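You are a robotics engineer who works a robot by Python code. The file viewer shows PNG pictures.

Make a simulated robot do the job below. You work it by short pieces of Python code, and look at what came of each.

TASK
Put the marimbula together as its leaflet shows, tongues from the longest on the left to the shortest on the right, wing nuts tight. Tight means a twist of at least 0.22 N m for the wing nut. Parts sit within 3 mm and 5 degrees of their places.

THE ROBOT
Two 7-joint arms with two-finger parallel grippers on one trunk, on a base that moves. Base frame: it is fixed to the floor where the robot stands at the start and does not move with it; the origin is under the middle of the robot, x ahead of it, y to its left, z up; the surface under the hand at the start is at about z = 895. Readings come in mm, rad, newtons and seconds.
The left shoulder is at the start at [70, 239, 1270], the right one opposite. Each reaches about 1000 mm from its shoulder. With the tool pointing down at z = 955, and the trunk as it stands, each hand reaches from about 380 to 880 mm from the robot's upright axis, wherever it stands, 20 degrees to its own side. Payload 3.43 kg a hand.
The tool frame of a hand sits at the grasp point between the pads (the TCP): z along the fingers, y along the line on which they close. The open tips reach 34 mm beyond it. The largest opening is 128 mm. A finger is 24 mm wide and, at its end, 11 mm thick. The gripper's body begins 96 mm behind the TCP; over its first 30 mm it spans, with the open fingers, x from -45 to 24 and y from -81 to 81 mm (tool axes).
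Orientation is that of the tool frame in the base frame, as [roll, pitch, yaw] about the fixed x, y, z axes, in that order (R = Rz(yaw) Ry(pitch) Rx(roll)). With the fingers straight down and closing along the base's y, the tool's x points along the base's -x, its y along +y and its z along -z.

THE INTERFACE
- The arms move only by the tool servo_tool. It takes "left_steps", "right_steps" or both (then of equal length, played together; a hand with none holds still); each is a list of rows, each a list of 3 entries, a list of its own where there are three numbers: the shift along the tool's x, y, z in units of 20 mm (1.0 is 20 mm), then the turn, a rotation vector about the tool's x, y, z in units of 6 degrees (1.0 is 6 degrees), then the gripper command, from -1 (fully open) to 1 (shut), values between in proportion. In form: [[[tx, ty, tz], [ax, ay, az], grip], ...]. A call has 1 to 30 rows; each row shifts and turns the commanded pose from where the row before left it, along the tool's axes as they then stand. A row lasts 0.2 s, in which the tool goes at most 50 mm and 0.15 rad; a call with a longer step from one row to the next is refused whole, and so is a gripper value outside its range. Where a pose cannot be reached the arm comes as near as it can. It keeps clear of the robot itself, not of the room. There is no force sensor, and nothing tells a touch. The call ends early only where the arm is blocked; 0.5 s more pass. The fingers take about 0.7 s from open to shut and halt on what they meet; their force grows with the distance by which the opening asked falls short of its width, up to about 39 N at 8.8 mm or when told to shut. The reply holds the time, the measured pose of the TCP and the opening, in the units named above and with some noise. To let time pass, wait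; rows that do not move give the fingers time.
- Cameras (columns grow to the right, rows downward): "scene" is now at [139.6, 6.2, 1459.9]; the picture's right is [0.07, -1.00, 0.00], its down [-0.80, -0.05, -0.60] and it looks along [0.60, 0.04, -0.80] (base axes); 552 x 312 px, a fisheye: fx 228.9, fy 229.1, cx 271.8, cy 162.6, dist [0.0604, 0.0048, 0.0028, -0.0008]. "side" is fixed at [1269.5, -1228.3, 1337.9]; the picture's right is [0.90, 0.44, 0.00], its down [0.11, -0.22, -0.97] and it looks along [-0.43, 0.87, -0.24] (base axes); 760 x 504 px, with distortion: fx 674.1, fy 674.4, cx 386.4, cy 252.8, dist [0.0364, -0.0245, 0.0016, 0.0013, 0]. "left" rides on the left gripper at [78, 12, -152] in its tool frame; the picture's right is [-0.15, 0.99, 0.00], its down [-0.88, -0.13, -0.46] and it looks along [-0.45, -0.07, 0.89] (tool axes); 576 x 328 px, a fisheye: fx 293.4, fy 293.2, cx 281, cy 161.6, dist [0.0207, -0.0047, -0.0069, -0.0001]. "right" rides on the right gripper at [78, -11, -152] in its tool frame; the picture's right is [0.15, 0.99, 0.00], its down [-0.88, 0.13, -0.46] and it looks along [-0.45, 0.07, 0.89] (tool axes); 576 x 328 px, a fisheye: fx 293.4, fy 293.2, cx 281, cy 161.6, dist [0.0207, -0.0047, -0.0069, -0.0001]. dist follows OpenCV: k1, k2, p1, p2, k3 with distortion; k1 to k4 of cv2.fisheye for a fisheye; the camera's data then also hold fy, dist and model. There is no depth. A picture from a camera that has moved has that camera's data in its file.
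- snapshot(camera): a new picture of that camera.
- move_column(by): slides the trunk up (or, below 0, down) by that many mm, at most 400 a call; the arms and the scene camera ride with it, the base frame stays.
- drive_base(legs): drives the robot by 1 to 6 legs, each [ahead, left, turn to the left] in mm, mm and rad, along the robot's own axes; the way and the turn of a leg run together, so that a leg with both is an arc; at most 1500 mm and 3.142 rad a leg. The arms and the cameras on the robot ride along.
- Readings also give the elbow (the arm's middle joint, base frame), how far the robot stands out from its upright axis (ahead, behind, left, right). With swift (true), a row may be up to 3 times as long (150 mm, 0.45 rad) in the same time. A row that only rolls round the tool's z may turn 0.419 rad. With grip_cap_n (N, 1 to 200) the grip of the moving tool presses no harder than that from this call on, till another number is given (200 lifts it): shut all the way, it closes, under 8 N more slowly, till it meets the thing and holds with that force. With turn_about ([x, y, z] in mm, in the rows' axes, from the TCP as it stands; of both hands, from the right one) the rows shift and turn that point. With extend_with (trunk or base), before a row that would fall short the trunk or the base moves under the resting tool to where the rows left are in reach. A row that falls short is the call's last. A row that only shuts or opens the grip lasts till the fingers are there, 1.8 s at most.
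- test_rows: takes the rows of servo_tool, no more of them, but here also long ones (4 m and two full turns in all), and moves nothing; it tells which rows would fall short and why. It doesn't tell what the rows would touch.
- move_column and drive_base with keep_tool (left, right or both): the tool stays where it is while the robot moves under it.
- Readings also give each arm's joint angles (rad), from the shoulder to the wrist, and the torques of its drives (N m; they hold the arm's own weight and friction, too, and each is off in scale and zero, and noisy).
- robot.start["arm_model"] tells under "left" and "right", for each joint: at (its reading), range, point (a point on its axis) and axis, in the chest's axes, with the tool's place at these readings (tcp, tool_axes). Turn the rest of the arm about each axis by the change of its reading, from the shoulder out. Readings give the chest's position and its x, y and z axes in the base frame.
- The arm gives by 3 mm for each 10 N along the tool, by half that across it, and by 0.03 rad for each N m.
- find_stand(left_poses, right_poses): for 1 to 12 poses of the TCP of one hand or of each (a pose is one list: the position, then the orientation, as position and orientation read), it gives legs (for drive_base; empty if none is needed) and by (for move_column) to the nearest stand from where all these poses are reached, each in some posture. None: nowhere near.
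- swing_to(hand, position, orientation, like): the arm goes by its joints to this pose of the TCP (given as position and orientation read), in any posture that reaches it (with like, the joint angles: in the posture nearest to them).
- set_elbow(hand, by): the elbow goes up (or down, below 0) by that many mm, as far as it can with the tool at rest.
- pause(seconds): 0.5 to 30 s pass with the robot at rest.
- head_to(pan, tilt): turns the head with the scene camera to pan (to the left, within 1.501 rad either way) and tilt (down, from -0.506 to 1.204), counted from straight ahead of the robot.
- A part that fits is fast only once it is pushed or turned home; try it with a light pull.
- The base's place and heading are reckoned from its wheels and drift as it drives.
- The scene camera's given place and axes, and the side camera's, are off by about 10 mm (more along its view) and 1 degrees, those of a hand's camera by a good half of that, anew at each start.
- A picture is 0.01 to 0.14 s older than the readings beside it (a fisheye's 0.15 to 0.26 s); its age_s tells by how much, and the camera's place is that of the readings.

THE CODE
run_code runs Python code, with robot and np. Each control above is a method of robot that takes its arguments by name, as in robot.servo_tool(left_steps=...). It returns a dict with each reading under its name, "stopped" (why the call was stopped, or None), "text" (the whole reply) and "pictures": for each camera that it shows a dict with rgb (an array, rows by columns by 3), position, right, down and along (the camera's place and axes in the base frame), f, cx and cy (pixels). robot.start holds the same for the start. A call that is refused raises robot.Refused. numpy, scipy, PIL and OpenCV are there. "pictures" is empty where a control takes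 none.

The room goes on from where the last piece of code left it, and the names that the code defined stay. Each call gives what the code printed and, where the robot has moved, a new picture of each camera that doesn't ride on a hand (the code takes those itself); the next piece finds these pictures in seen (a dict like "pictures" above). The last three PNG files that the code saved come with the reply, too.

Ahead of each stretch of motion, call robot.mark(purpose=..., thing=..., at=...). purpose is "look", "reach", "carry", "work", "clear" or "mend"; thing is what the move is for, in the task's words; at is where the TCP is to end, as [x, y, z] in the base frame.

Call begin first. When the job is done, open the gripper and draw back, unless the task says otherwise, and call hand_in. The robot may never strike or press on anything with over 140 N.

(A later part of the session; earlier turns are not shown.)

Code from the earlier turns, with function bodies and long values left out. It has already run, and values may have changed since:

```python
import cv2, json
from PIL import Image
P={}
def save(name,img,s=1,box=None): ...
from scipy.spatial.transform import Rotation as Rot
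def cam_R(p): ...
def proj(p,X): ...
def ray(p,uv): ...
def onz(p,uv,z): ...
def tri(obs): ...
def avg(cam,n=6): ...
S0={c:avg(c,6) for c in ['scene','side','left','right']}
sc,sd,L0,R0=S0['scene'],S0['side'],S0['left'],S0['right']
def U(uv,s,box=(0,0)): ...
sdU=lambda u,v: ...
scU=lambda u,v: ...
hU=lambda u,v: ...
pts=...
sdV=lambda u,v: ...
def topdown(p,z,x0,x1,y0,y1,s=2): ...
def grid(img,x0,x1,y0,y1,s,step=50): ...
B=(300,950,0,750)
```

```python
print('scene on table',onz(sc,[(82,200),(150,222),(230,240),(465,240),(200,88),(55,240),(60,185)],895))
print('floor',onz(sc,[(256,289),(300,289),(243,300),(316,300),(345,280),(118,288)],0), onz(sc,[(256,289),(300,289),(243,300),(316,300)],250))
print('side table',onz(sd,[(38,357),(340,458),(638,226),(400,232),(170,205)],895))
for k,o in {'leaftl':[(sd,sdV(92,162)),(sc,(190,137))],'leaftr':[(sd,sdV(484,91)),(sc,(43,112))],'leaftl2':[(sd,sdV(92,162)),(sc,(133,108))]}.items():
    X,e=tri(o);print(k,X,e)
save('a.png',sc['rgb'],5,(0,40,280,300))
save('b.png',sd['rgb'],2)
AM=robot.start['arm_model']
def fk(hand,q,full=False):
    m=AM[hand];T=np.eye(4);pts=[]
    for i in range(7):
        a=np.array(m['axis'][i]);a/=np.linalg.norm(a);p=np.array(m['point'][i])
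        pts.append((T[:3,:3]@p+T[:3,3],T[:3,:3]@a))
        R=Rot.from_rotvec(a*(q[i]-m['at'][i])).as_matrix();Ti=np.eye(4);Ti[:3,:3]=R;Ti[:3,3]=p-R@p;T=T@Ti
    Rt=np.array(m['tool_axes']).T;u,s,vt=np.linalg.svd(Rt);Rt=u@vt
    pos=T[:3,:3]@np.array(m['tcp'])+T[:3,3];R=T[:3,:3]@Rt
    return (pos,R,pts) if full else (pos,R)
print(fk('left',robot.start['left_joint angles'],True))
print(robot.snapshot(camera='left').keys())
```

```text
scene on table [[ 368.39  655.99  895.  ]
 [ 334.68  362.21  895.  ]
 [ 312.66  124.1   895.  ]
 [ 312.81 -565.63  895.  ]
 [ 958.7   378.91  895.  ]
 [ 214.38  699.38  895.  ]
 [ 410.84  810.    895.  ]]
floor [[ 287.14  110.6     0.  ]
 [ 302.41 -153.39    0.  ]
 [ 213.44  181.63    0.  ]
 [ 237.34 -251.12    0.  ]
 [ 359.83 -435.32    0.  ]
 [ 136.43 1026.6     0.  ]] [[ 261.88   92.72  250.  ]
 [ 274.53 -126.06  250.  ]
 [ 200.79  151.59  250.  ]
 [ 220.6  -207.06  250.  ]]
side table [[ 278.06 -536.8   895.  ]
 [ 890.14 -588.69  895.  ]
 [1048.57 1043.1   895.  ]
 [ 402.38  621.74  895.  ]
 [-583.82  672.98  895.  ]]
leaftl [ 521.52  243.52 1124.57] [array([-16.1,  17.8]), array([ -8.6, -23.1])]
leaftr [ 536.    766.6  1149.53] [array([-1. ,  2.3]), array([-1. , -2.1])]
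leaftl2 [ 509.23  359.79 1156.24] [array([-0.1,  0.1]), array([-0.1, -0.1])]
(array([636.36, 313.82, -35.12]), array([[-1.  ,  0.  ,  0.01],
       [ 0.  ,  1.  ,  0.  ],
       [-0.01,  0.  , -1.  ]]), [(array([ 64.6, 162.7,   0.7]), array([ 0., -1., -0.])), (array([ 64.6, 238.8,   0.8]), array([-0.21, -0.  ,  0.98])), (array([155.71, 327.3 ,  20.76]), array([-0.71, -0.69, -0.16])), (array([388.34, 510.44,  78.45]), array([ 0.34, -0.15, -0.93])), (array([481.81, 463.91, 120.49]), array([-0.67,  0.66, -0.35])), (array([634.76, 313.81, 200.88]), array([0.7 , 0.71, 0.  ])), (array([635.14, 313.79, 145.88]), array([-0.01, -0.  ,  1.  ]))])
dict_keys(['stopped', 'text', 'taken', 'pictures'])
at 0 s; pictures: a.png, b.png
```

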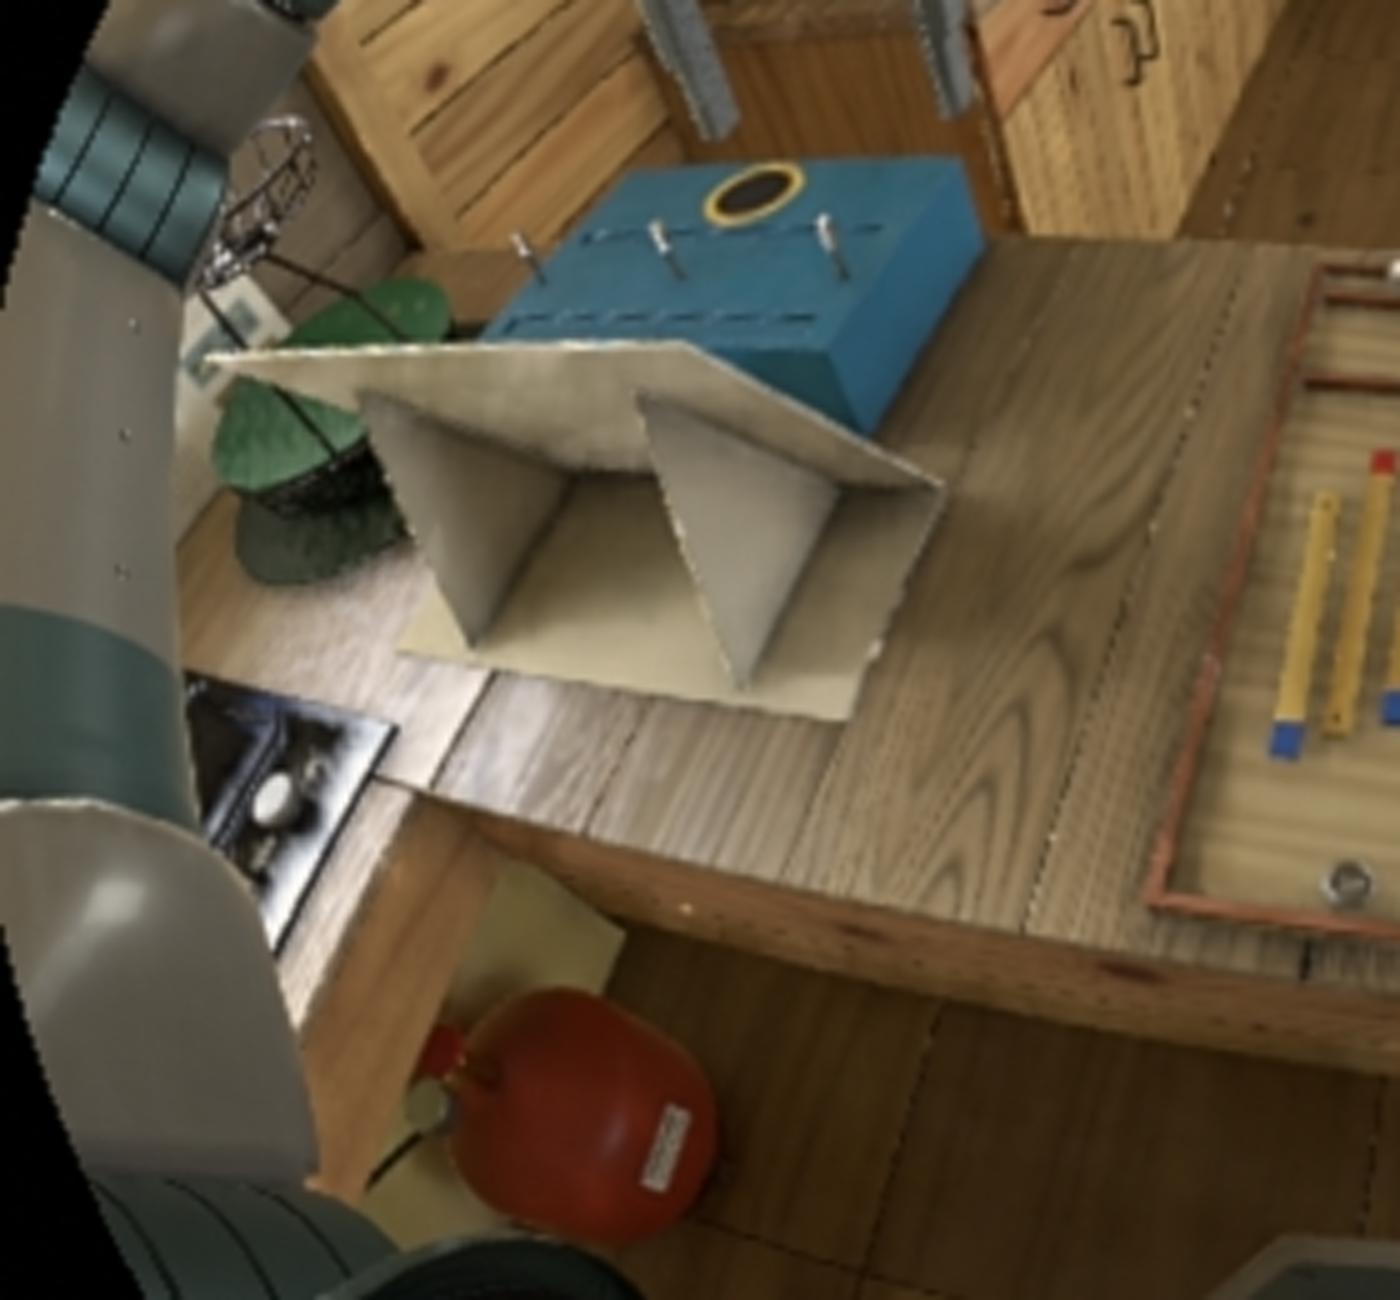

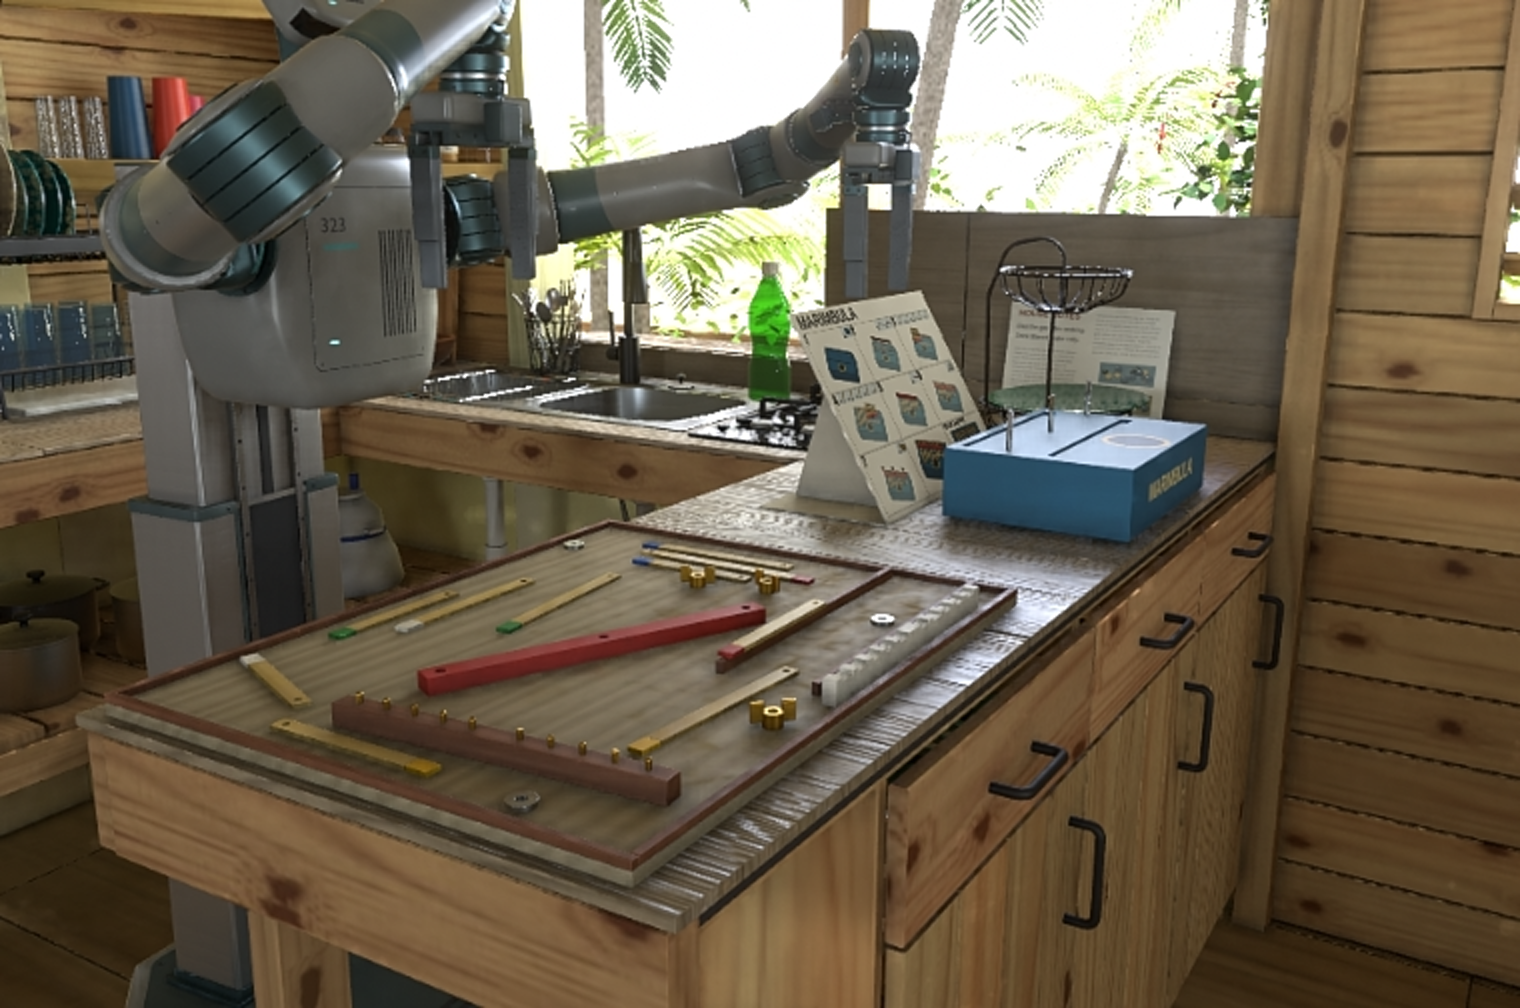

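```python
def Rdown(psi_deg,pitch_deg=0,roll_deg=0):
    # tool x points to heading psi; pitch>0 tilts the fingers towards tool +x
    p=np.radians(psi_deg);x=np.array([np.cos(p),np.sin(p),0]);z=np.array([0,0,-1.]);y=np.cross(z,x)
    R=np.stack([x,y,z],1)
    return R@Rot.from_euler('y',pitch_deg,degrees=True).as_matrix()@Rot.from_euler('x',roll_deg,degrees=True).as_matrix()
def chestT(bx,by,hd,zc):
    R=Rot.from_euler('z',hd,degrees=True).as_matrix();return np.array([bx,by,zc])+R@np.array([6,0,0]),R
def jac(hand,q):
    pos,R,pts=fk(hand,q,True)
    J=np.array([np.r_[np.cross(a,pos-p)/200,a] for p,a in pts]).T
    return pos,R,J,pts
def ik(hand,pos,R,q0,it=80):
    q=np.array(q0,float);rg=np.array(AM[hand]['range'])
    for i in range(it):
        p,Rc,J,pts=jac(hand,q)
        e=np.r_[(pos-p)/200,Rot.from_matrix(R@Rc.T).as_rotvec()]
        if np.linalg.norm(e)<2e-4:break
        dq=J.T@np.linalg.solve(J@J.T+1e-3*np.eye(6),e)
        n=np.abs(dq).max()
        if n>.3:dq*=.3/n
        q=np.clip(q+dq,rg[:,0]+.02,rg[:,1]-.02)
    return q,np.linalg.norm(e),pts
p,R,pts=fk('left',AM['left']['at'],True)
print('upper',np.linalg.norm(pts[3][0]-pts[1][0]),'fore',np.linalg.norm(pts[5][0]-pts[3][0]))
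for q4 in [.04,.3,.5,.8,1.2,2.0,2.5]:
    q=np.array(AM['left']['at']);q[3]=q4;p,R,pts=fk('left',q,True);print(q4,np.linalg.norm(pts[5][0]-pts[1][0]))
def rpy(R): return list(Rot.from_matrix(R).as_euler('xyz'))
poses=[[770,455,1045,175],[790,720,1045,175],[814,747,1100,175],[865,585,1045,175],[605,63,940,-2],[377,-232,940,87],[782,-269,940,83],[865,-130,945,175],[617,-259,945,150],[382,27,940,90],[680,-495,945,90],[760,-540,940,90]]
for n in [4,10,11,12]:
    r=robot.find_stand(left_poses=[list(map(float,p[:3]))+rpy(Rdown(p[3])) for p in poses[:n]]);print(n,r['text'])
```

```text
upper 429.6794153784889 fore 338.1952246853879
0.04 766.2107504359957
0.3 766.3401727167301
0.5 757.7576385955866
0.8 730.9501970072814
1.2 670.2820963368691
2.0 474.6032342162347
2.5 315.4392133696345
4 legs: [[150.0, 225.0, 0.0], [0.0, 0.0, -0.262]]
by: 0.0
10 legs: [[150.0, 225.0, 0.0], [0.0, 0.0, -1.047]]
by: 100.0
11 legs: None
by: None
12 legs: None
by: None
at 0 s; pictures: scene, side
```

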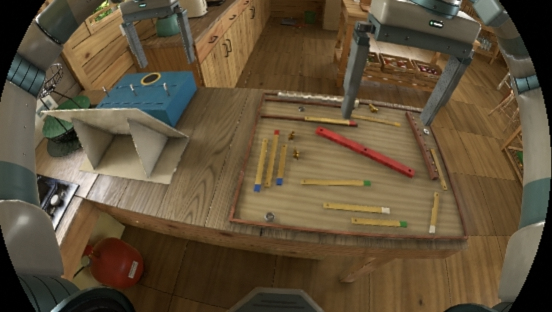

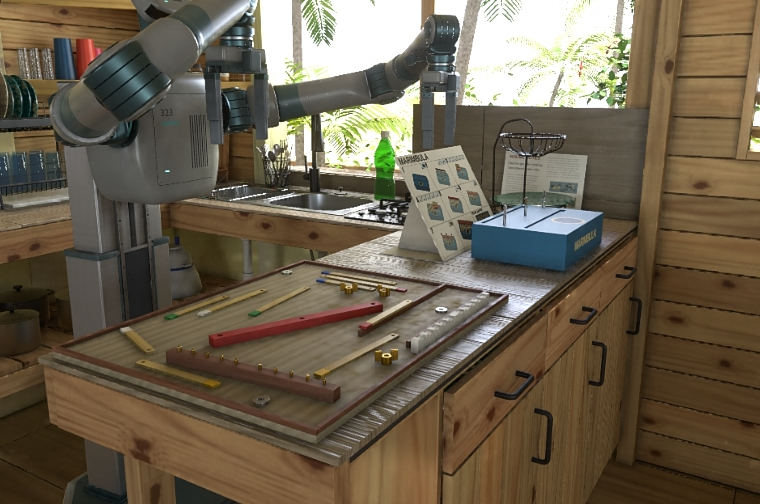

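```python
from scipy.interpolate import PchipInterpolator
from scipy.spatial.transform import Slerp
last=dict(robot.start); LOG=[]
def meas(h='left',r=None):
    r=r or last
    return np.array(r[h+'_position'],float),Rot.from_euler('xyz',r[h+'_orientation']).as_matrix()
CMD={h:meas(h) for h in ['left','right']}; GW={'left':128.,'right':128.}
def upd(r,resync=False):
    global last
    last=r;LOG.append({k:v for k,v in r.items() if k!='pictures'})
    if r.get('stopped'): print('STOPPED:',r['stopped'])
    if resync:
        for h in CMD: CMD[h]=meas(h)
    return r
def g_of(w): return float(np.clip(1-2*w/128.,-1,1))
def psi_of(R): return np.degrees(np.arctan2(R[1,0],R[0,0]))
def plan(p0,R0_,w0,wps,v=44.,w=0.135,ease=True,n=None):
    # wps: list of (pos,R,width); smooth path through them
    Ps=[np.array(p0,float)]+[np.array(a[0],float) for a in wps];Rs=[R0_]+[a[1] for a in wps];Ws=[w0]+[a[2] for a in wps]
    c=[0]
    for i in range(len(wps)):
        c.append(c[-1]+max(np.linalg.norm(Ps[i+1]-Ps[i])/v,Rot.from_matrix(Rs[i].T@Rs[i+1]).magnitude()/w,1e-3))
    c=np.array(c);fp=PchipInterpolator(c,np.array(Ps)) if len(c)>2 else (lambda s:Ps[0]+np.outer(s/c[-1],Ps[1]-Ps[0]))
    sl=Slerp(c,Rot.from_matrix(np.array(Rs)))
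    s=np.linspace(0,c[-1],800);pp=fp(s);rr=sl(s)
    d=np.maximum(np.linalg.norm(np.diff(pp,axis=0),axis=1)/v,(rr[:-1].inv()*rr[1:]).magnitude()/w)+1e-9
    cc=np.r_[0,np.cumsum(d)];T=cc[-1]
    N=n or max(1,int(np.ceil(T+(1.6 if ease and T>1 else 0))))
    while True:
        k=np.arange(N)+.5;vel=np.minimum(1,np.minimum(k+.35,N-k+.1)/2.2) if ease else np.ones(N)
        st=vel/vel.sum()*T
        if st.max()<=1.06:break
        N+=1
    ss=np.clip(np.interp(np.cumsum(st),cc,s),0,c[-1]);ss[-1]=c[-1]
    return list(zip(fp(ss),sl(ss).as_matrix(),np.interp(ss,c,Ws)))
def to_rows(p,R,path):
    rows=[]
    for p2,R2,w in path:
        rows.append([[float(x) for x in R.T@(p2-p)/20],[float(x) for x in Rot.from_matrix(R.T@R2).as_rotvec()/np.radians(6)],g_of(w)]);p,R=p2,R2
    return rows
def show(h='left'):
    p,R=meas(h);pc,Rc=CMD[h]
    print(h,'t',last['time_s'],'pos',p,'psi %.2f'%psi_of(R),'err',p-pc,'rot',np.degrees(Rot.from_matrix(R@Rc.T).as_rotvec()),'grip',last[h+'_grip_width'],'q',np.array(last[h+'_joint angles']),'elb',last[h+'_elbow'],'tq',last[h+'_joint torques'])
def run(paths,quiet=False,**kw):
    rows={h:to_rows(*CMD[h],paths[h]) for h in paths};n=len(list(rows.values())[0])
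    nch=int(np.ceil(n/30));sz=int(np.ceil(n/nch))
    for i in range(0,n,sz):
        r=upd(robot.servo_tool(**{h+'_steps':rows[h][i:i+sz] for h in rows},**kw))
        for h in paths:
            e=paths[h][min(i+sz,n)-1];CMD[h]=(np.array(e[0]),np.array(e[1]));GW[h]=float(e[2])
        if r.get('stopped'):
            print(r['text']);break
    if not quiet:
        for h in paths: show(h)
    return r
def go(wps,h='left',v=44.,w=.135,ease=True,**kw):
    return run({h:plan(*CMD[h],GW[h],wps,v,w,ease)},**kw)
def test(wps,h='left',v=44.,w=.135):
    path=plan(*CMD[h],GW[h],wps,v,w)
    if len(path)>30: path=[path[i] for i in np.round(np.linspace(0,len(path)-1,30)).astype(int)]
    r=robot.test_rows(**{h+'_steps':to_rows(*CMD[h],path)});print(len(path),r['text']);return r
def drive_to(x,y,hd_deg,**kw):
    bx,by,bh=last['robot x, y, heading'];th=np.radians(hd_deg)-bh
    d=Rot.from_euler('z',-bh).as_matrix()[:2,:2]@np.array([x-bx,y-by])
    if abs(th)>1e-3:
        V=np.array([[np.sin(th),-(1-np.cos(th))],[1-np.cos(th),np.sin(th)]])/th;d=np.linalg.solve(V,d)
    r=upd(robot.drive_base(legs=[[float(d[0]),float(d[1]),float(th)]],**kw),True);print(r['text']);return r
print('bottle',tri([(sc,(118,262)),(R0,hU(1262,170))]),'floor seen to',onz(sc,[(230,250),(170,238),(300,257)],0))
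print('basket',tri([(sd,(533,137)),(sc,(52,78))]), 'dish',tri([(sd,(535,199)),(sc,(66,116))]))
robot.mark(purpose='reach',thing='marimbula and its leaflet',at=[912,-202,1309])
upd(robot.move_column(by=80),True);print(last['text'])
drive_to(210,-25,-40)
```

```text
bottle (array([276.63, 879.91, 278.96]), [array([0., 0.]), array([0. , 0.1])]) floor seen to [[ 519.09  301.03    0.  ]
 [ 548.83  732.96    0.  ]
 [ 504.97 -149.35    0.  ]]
basket (array([ 727.  ,  901.81, 1166.55]), [array([-1.3,  3.4]), array([-1.1, -2.6])]) dish (array([725.65, 977.87, 961.94]), [array([-1.1,  2.1]), array([-0.7, -1.5])])
time_s: 1.7
left_position: [648.2, 316.0, 1307.9]
left_orientation: [-3.141, -0.002, -3.141]
left_grip_width: 128.2
left_joint angles: [1.777, 0.761, -1.367, 1.496, -1.442, 1.923, -2.367]
left_joint torques: [26.13, -2.24, 6.71, -0.93, 0.05, 0.12, 0.37]
left_elbow: [394.3, 512.0, 1428.4]
right_position: [415.2, -151.9, 1343.5]
right_orientation: [3.139, -0.003, -3.142]
right_grip_width: 128.1
right_joint angles: [1.717, 0.581, -0.998, 2.185, -1.056, 2.005, -1.384]
right_joint torques: [23.03, -1.57, 6.92, -6.86, 0.16, -0.34, -0.17]
right_elbow: [436.5, -451.9, 1422.5]
trunk travel left (down, up): [-830.0, 110.0]
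robot x, y, heading: [-1.1, 0.4, 0.004]
stands out: [705.0, 299.0, 592.0, 533.0]
chest position: [4.4, -0.3, 1349.9]
chest axes: [[1.0, 0.0, -0.0044], [0.0, 1.0, -0.0005], [0.0044, 0.0005, 1.0]]
head pan, tilt: [0.066, 0.92]
STOPPED: stopped in leg 1: the robot was blocked (the scanner: something stands in the base's way); the commanded pose is now the measured one
time_s: 8.2
left_position: [896.7, -113.0, 1309.5]
left_orientation: [3.141, -0.001, 2.548]
left_grip_width: 128.2
left_joint angles: [1.778, 0.761, -1.367, 1.496, -1.44, 1.925, -2.367]
left_joint torques: [24.93, -1.99, 7.57, -0.65, 0.01, -0.09, 0.36]
left_elbow: [794.8, 192.1, 1426.9]
right_position: [441.5, -369.9, 1341.5]
right_orientation: [3.14, -0.002, 2.546]
right_grip_width: 128.1
right_joint angles: [1.719, 0.579, -0.998, 2.185, -1.054, 2.005, -1.384]
right_joint torques: [22.97, -0.8, 6.86, -7.05, 0.06, -0.39, -0.27]
right_elbow: [292.8, -631.3, 1422.5]
trunk travel left (down, up): [-832.0, 108.0]
robot x, y, heading: [183.2, -12.8, -0.597]
stands out: [704.0, 299.0, 593.0, 533.0]
chest position: [189.3, -14.8, 1351.3]
chest axes: [[0.828, -0.5607, -0.0042], [0.5607, 0.828, -0.0005], [0.0038, -0.002, 1.0]]
head pan, tilt: [0.066, 0.92]
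stopped in leg 1: the robot was blocked (the scanner: something stands in the base's way); the commanded pose is now the measured one
at 8 s; pictures: scene, side
```

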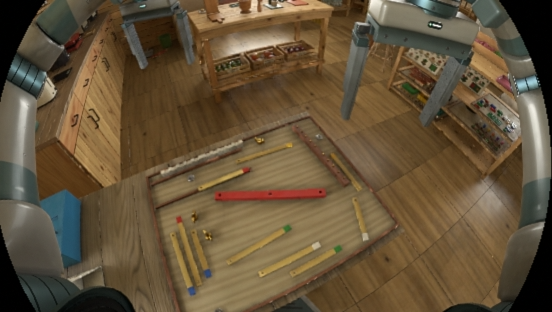

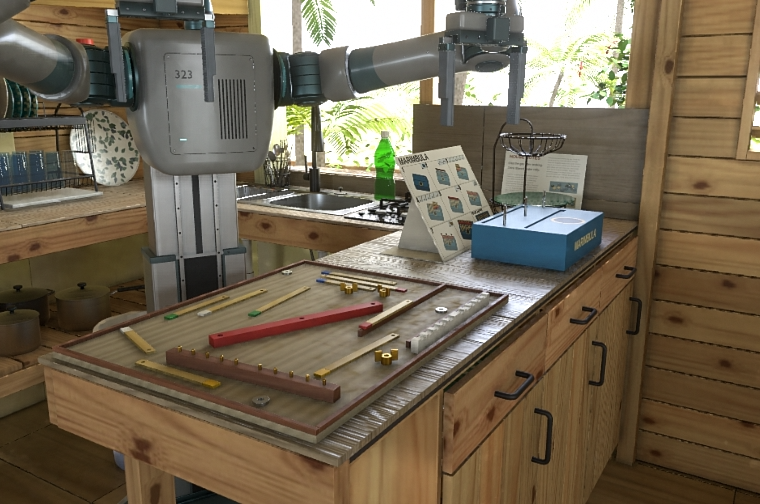

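```python
def snap(cam='left',n=4):
    p=avg(cam,n);p['state']={k:v for k,v in last.items() if k not in('pictures','text')}
    return p
S1={c:snap(c,6) for c in ['scene','left','right']}
save('a.png',S1['left']['rgb'],2.5);save('b.png',S1['right']['rgb'],2.5)
def cam_to_tcp(c,R,h='left'): return np.array(c,float)-R@np.array([78,12 if h=='left' else -11,-152.])
Rv=Rdown(-4,-20);pv=cam_to_tcp([790,540,1260],Rv);print(pv,Rv)
def turn_wps(p0,psi0,p1,psi1,w0,w1,n=4):
    return [(np.array(p0)+(np.array(p1)-np.array(p0))*t,Rdown(psi0+(psi1-psi0)*t),w0+(w1-w0)*t) for t in np.linspace(0,1,n+1)[1:]]
# q7 = psi - forearm heading, so the way to the view turns counter-clockwise (146 -> 356)
wps=[((850,100,1270),Rdown(216),128),((790,350,1220),Rdown(286),128),(pv,Rv,128)]
test(wps)
```

```text
[ 665.86  560.71 1143.84] [[ 0.94 -0.07 -0.34]
 [-0.07 -1.    0.02]
 [-0.34  0.   -0.94]]
30 every row is in reach
at 8 s; pictures: scene, side, a.png, b.png
```

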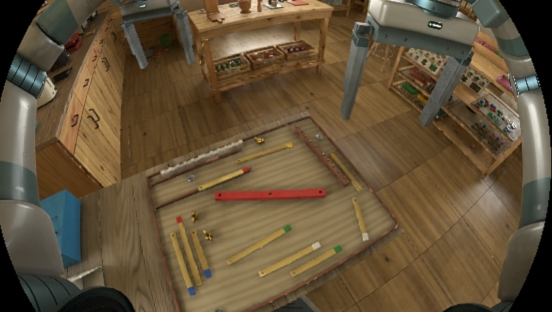

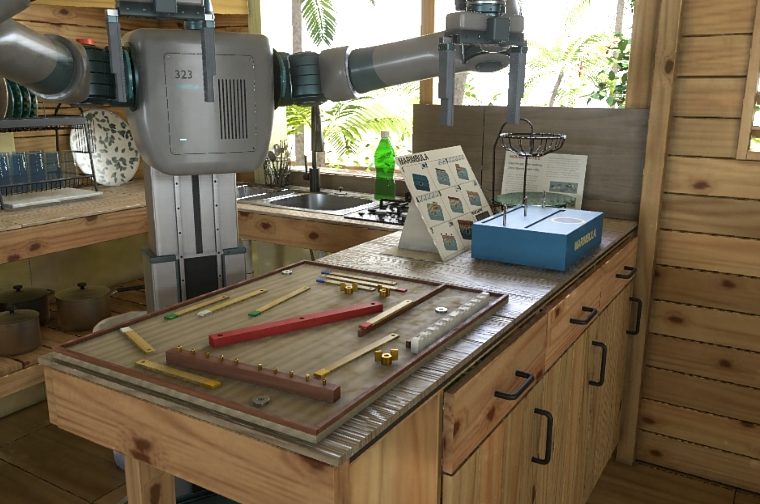

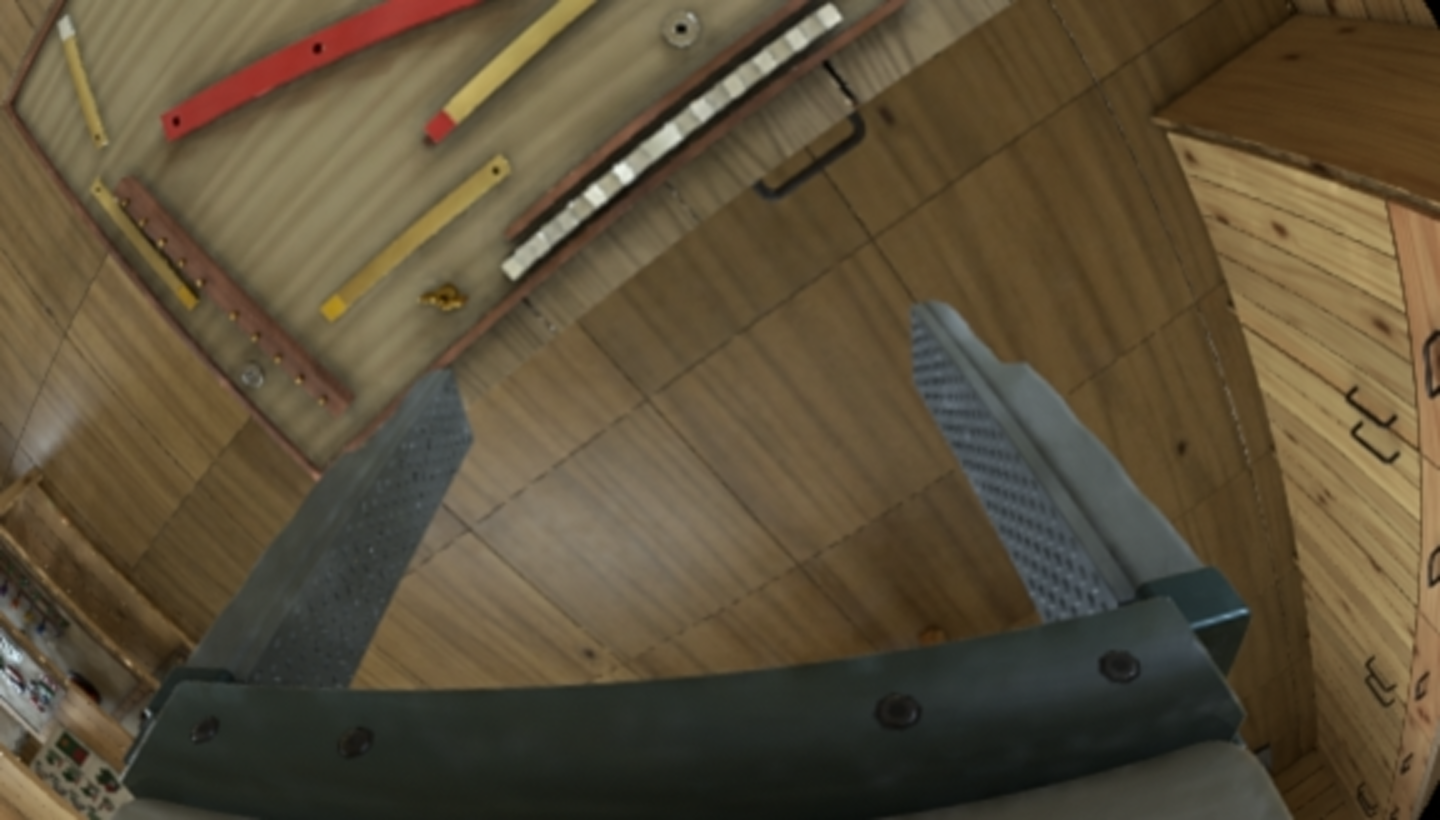

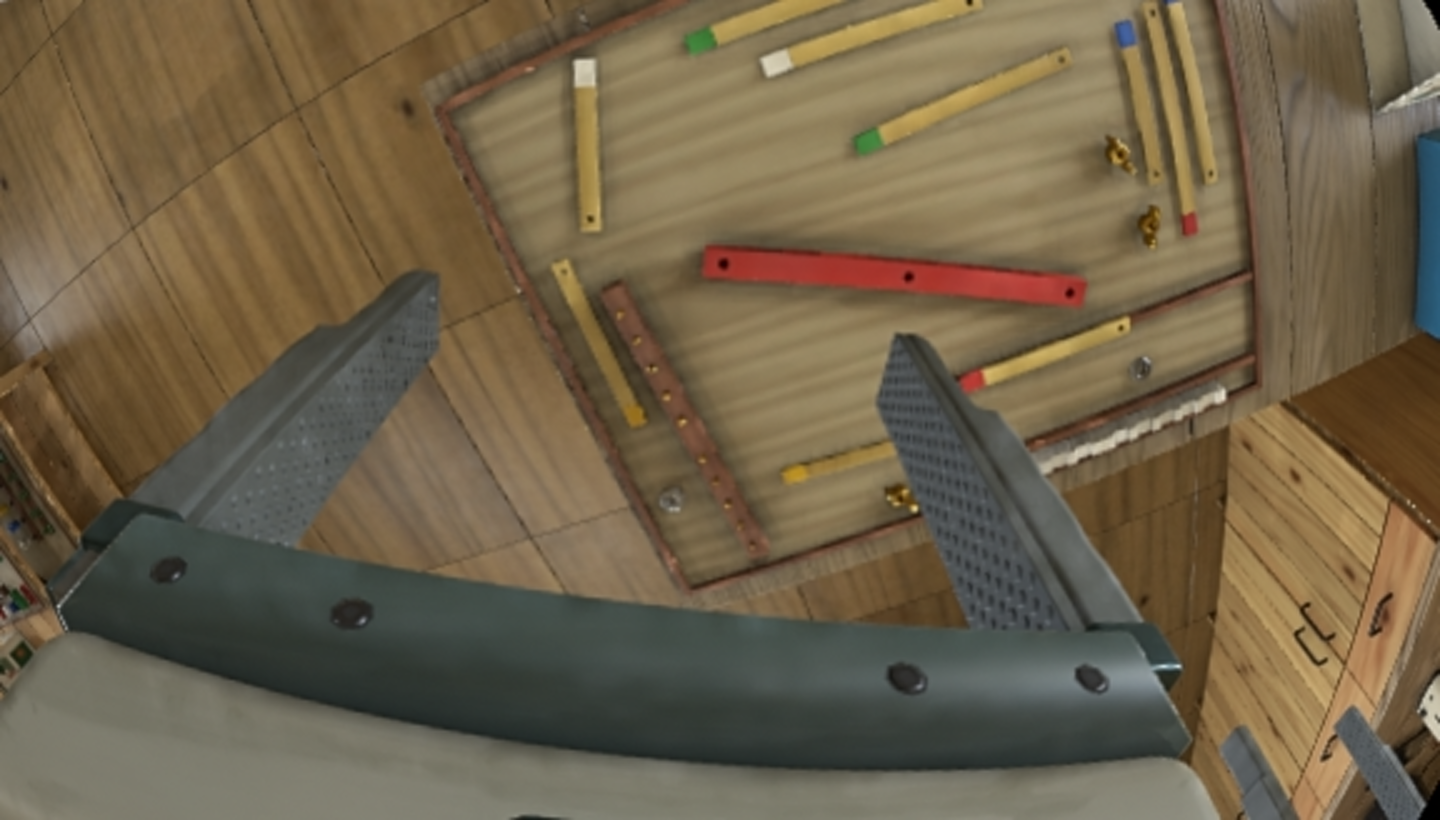

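```python
robot.mark(purpose='look',thing='leaflet and marimbula box',at=[float(x) for x in pv])
pl=plan(*CMD['left'],128,[((865,150,1275),Rdown(222),128),((800,480,1190),Rdown(300),128)])
pr=plan(*CMD['right'],128,[((330,-490,1320),Rdown(135),128),((170,-560,1300),Rdown(115),128)],n=len(pl))
print(len(pl),len(pr))
t=robot.test_rows(right_steps=to_rows(*CMD['right'],pr));print(t['text'])
if 'every row' in t['text']:
    run({'left':pl,'right':pr})
    V={}
    V['box1']=snap();save('a.png',V['box1']['rgb'],2.5)
```

```text
22 22
right hand would fall short: row 21, 22 (row 21: joint 1, 6 at its end (1 is at the shoulder); short by 10.0 mm and 0.017 rad; another posture of the arm reaches the last pose; with extend_with the robot looks for a place from which the rows are in reach)
at 8 s; pictures: scene, side
```

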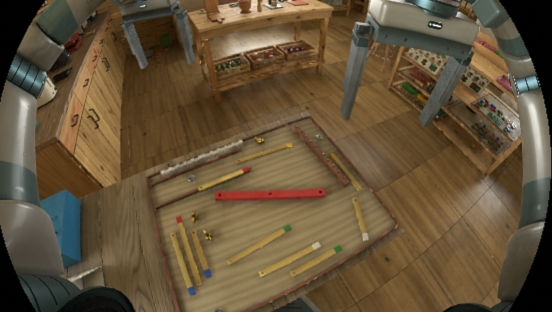

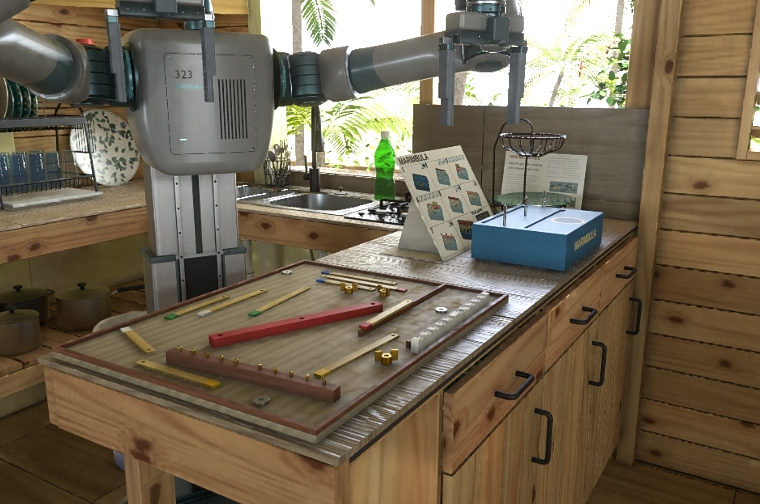

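```python
pr=plan(*CMD['right'],128,[((320,-490,1270),Rdown(135),128),((150,-580,1210),Rdown(115),128)],n=len(pl))
t=robot.test_rows(right_steps=to_rows(*CMD['right'],pr));print(t['text'])
if 'every row' in t['text']:
    run({'left':pl,'right':pr})
    V={}
    V['box1']=snap();save('a.png',V['box1']['rgb'],2.5)
```

```text
every row is in reach
left t 14.0 pos [ 798.1  479.  1188. ] psi -60.22 err [-1.9 -1.  -2. ] rot [ 0.08  0.09 -0.22] grip 128.2 q [ 1.49  2.01 -1.33  1.76 -1.5   1.73 -0.69] elb [475.4, 568.2, 1372.5] tq [-1.41, 3.27, 7.36, -0.87, 0.12, -0.06, 0.4]
right t 14.0 pos [ 149.5 -579.2 1212.3] psi 115.34 err [-0.5  0.8  2.3] rot [0.09 0.21 0.34] grip 128.1 q [ 1.72  1.77 -1.35  2.41 -1.31  1.84 -1.94] elb [-175.6, -575.9, 1349.1] tq [5.83, -2.12, 6.78, -5.24, 0.2, -0.29, -0.33]
at 14 s; pictures: scene, side, a.png
```

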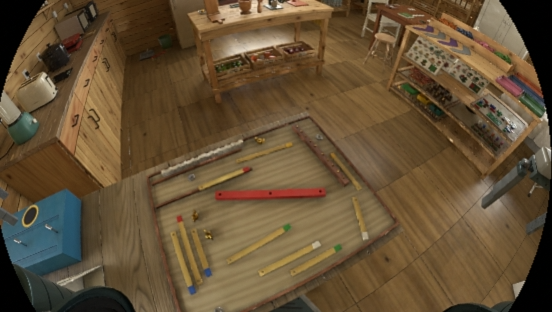

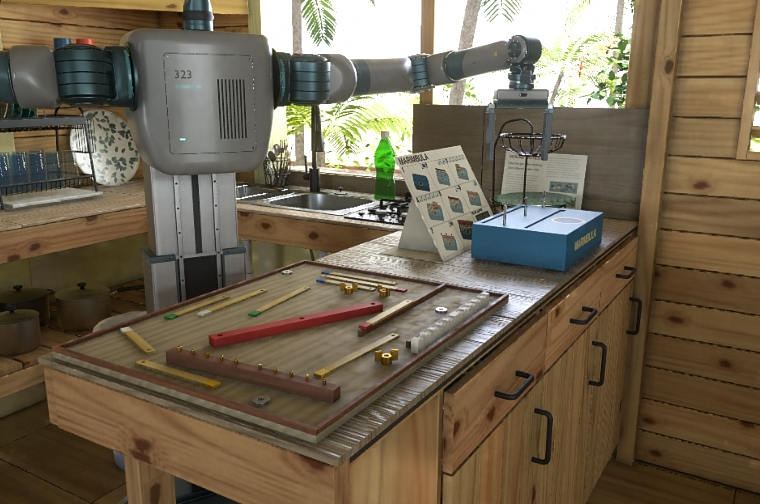

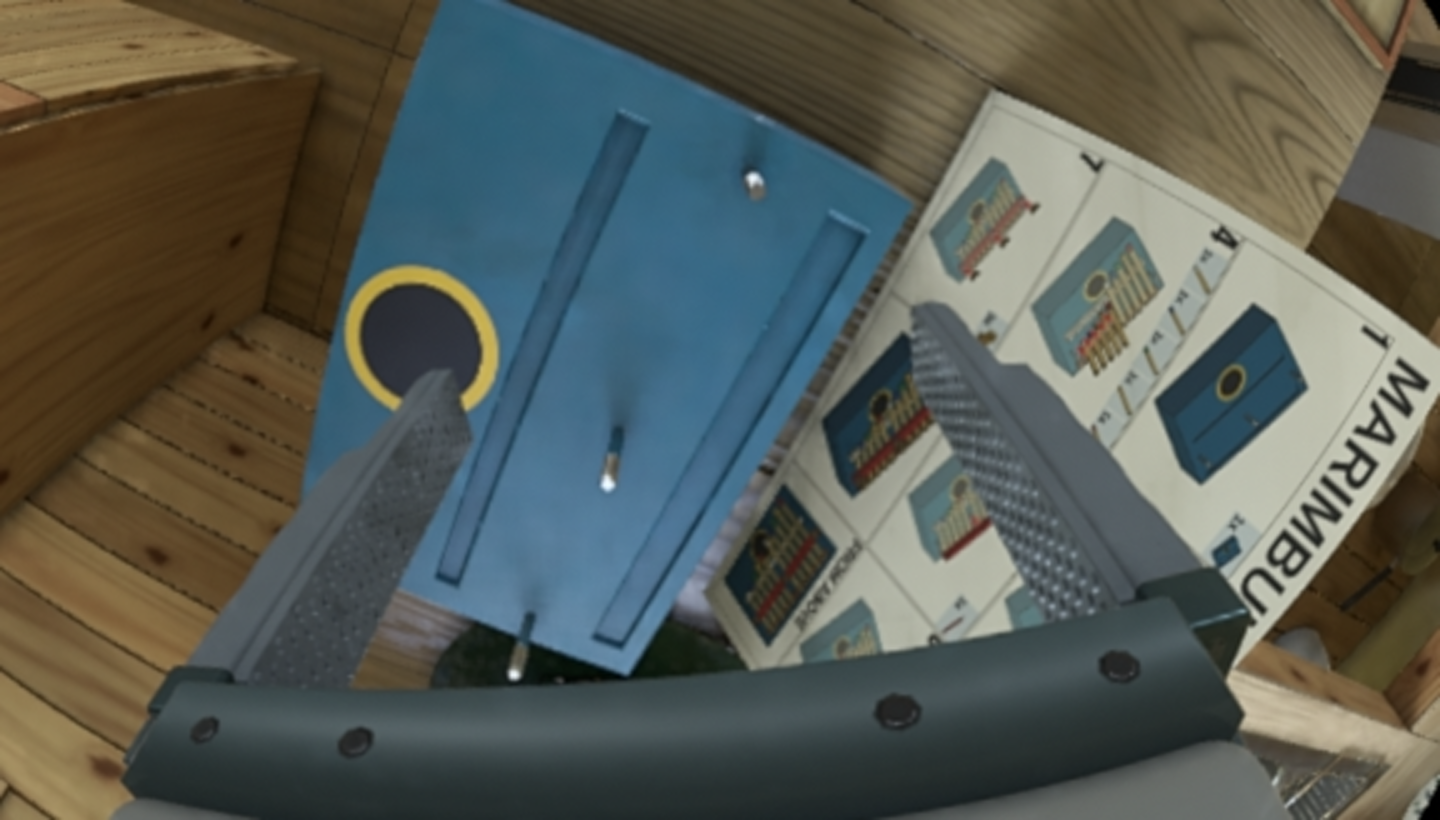

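```python
Rv=Rdown(-4,-27);pv=cam_to_tcp([785,590,1225],Rv);print(pv)
wps=[(pv,Rv,128)]
t=test(wps)
if 'every row' in t['text']:
    robot.mark(purpose='look',thing='leaflet',at=[float(x) for x in pv])
    go(wps);V['leaf']=snap(n=10);save('a.png',V['leaf']['rgb'][::-1,::-1].copy(),2.8)
```

```text
[ 647.67  611.63 1124.98]
10 every row is in reach
left t 16.6 pos [ 646.   613.1 1125.8] psi -4.18 err [-1.67  1.47  0.82] rot [ 0.   -0.36 -0.2 ] grip 128.2 q [ 1.11  2.15 -1.54  1.57 -1.35  1.68 -0.1 ] elb [435.8, 561.1, 1441.9] tq [-5.42, 15.58, 6.59, -2.32, -0.02, 0.5, 0.49]
at 17 s; pictures: scene, side, a.png
```

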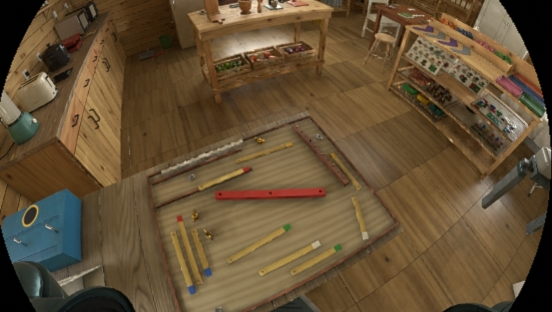

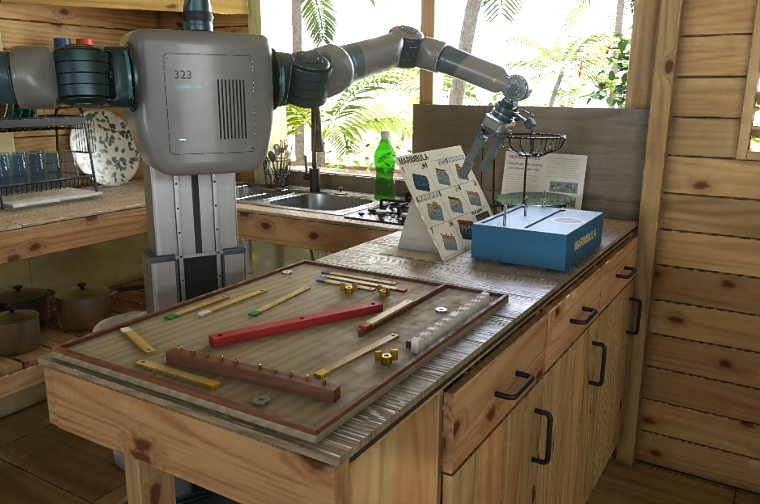

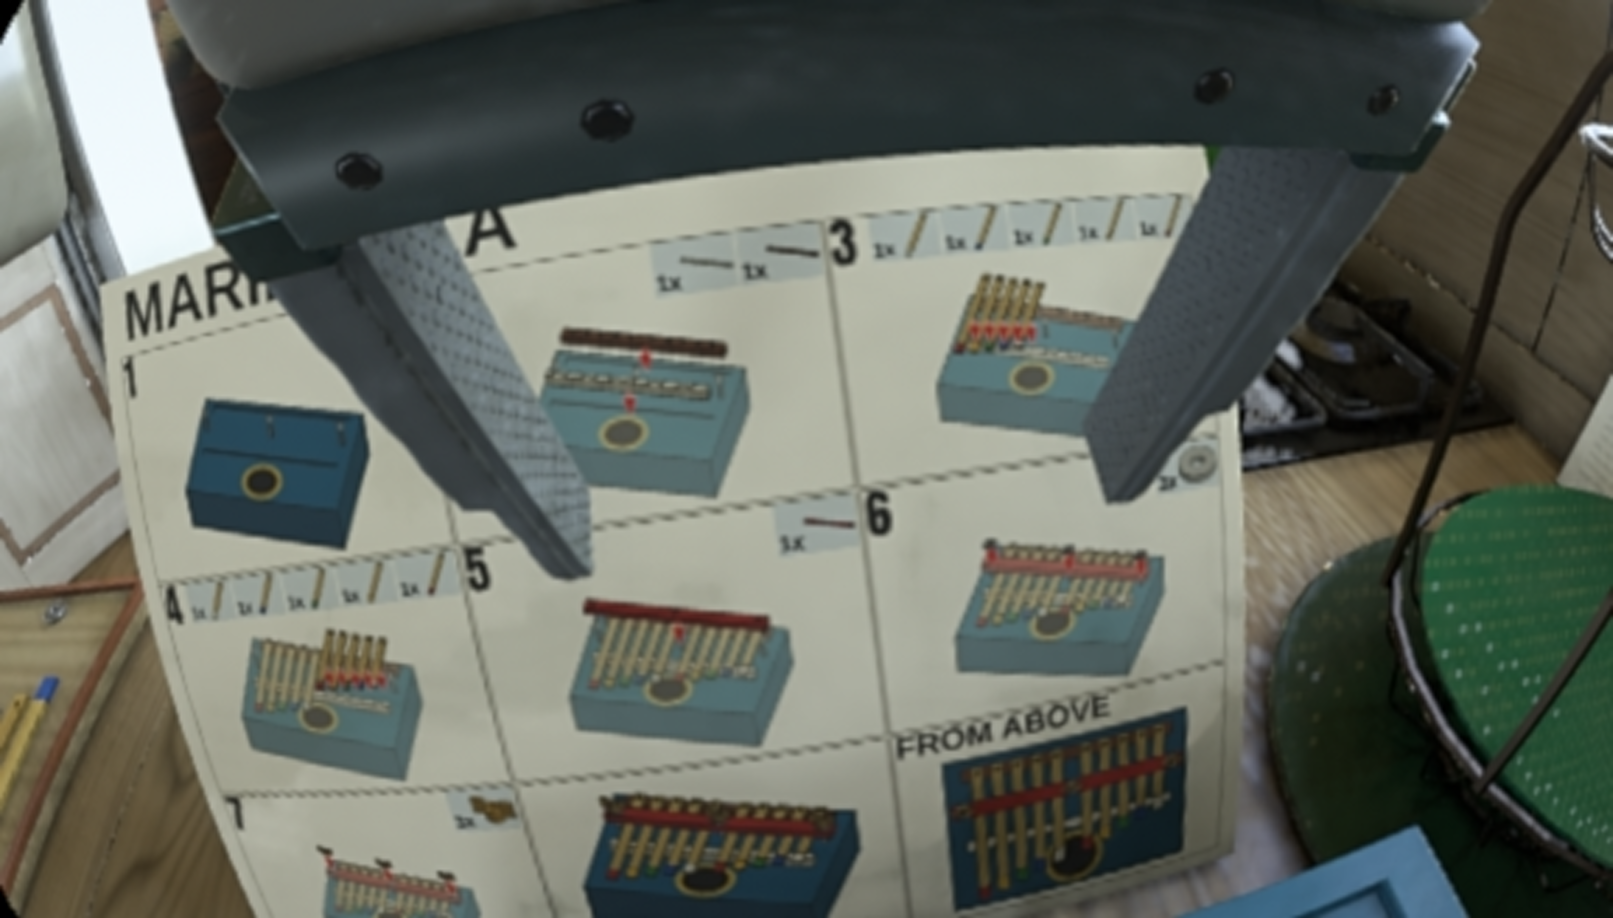

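```python
im=V['leaf']['rgb'][::-1,::-1].copy()
save('a.png',im,9,(305,240,450,328))
save('b.png',im,6,(180,60,440,185))
save('c.png',im,6,(50,180,320,328))
```

```text
at 17 s; pictures: a.png, b.png, c.png
```

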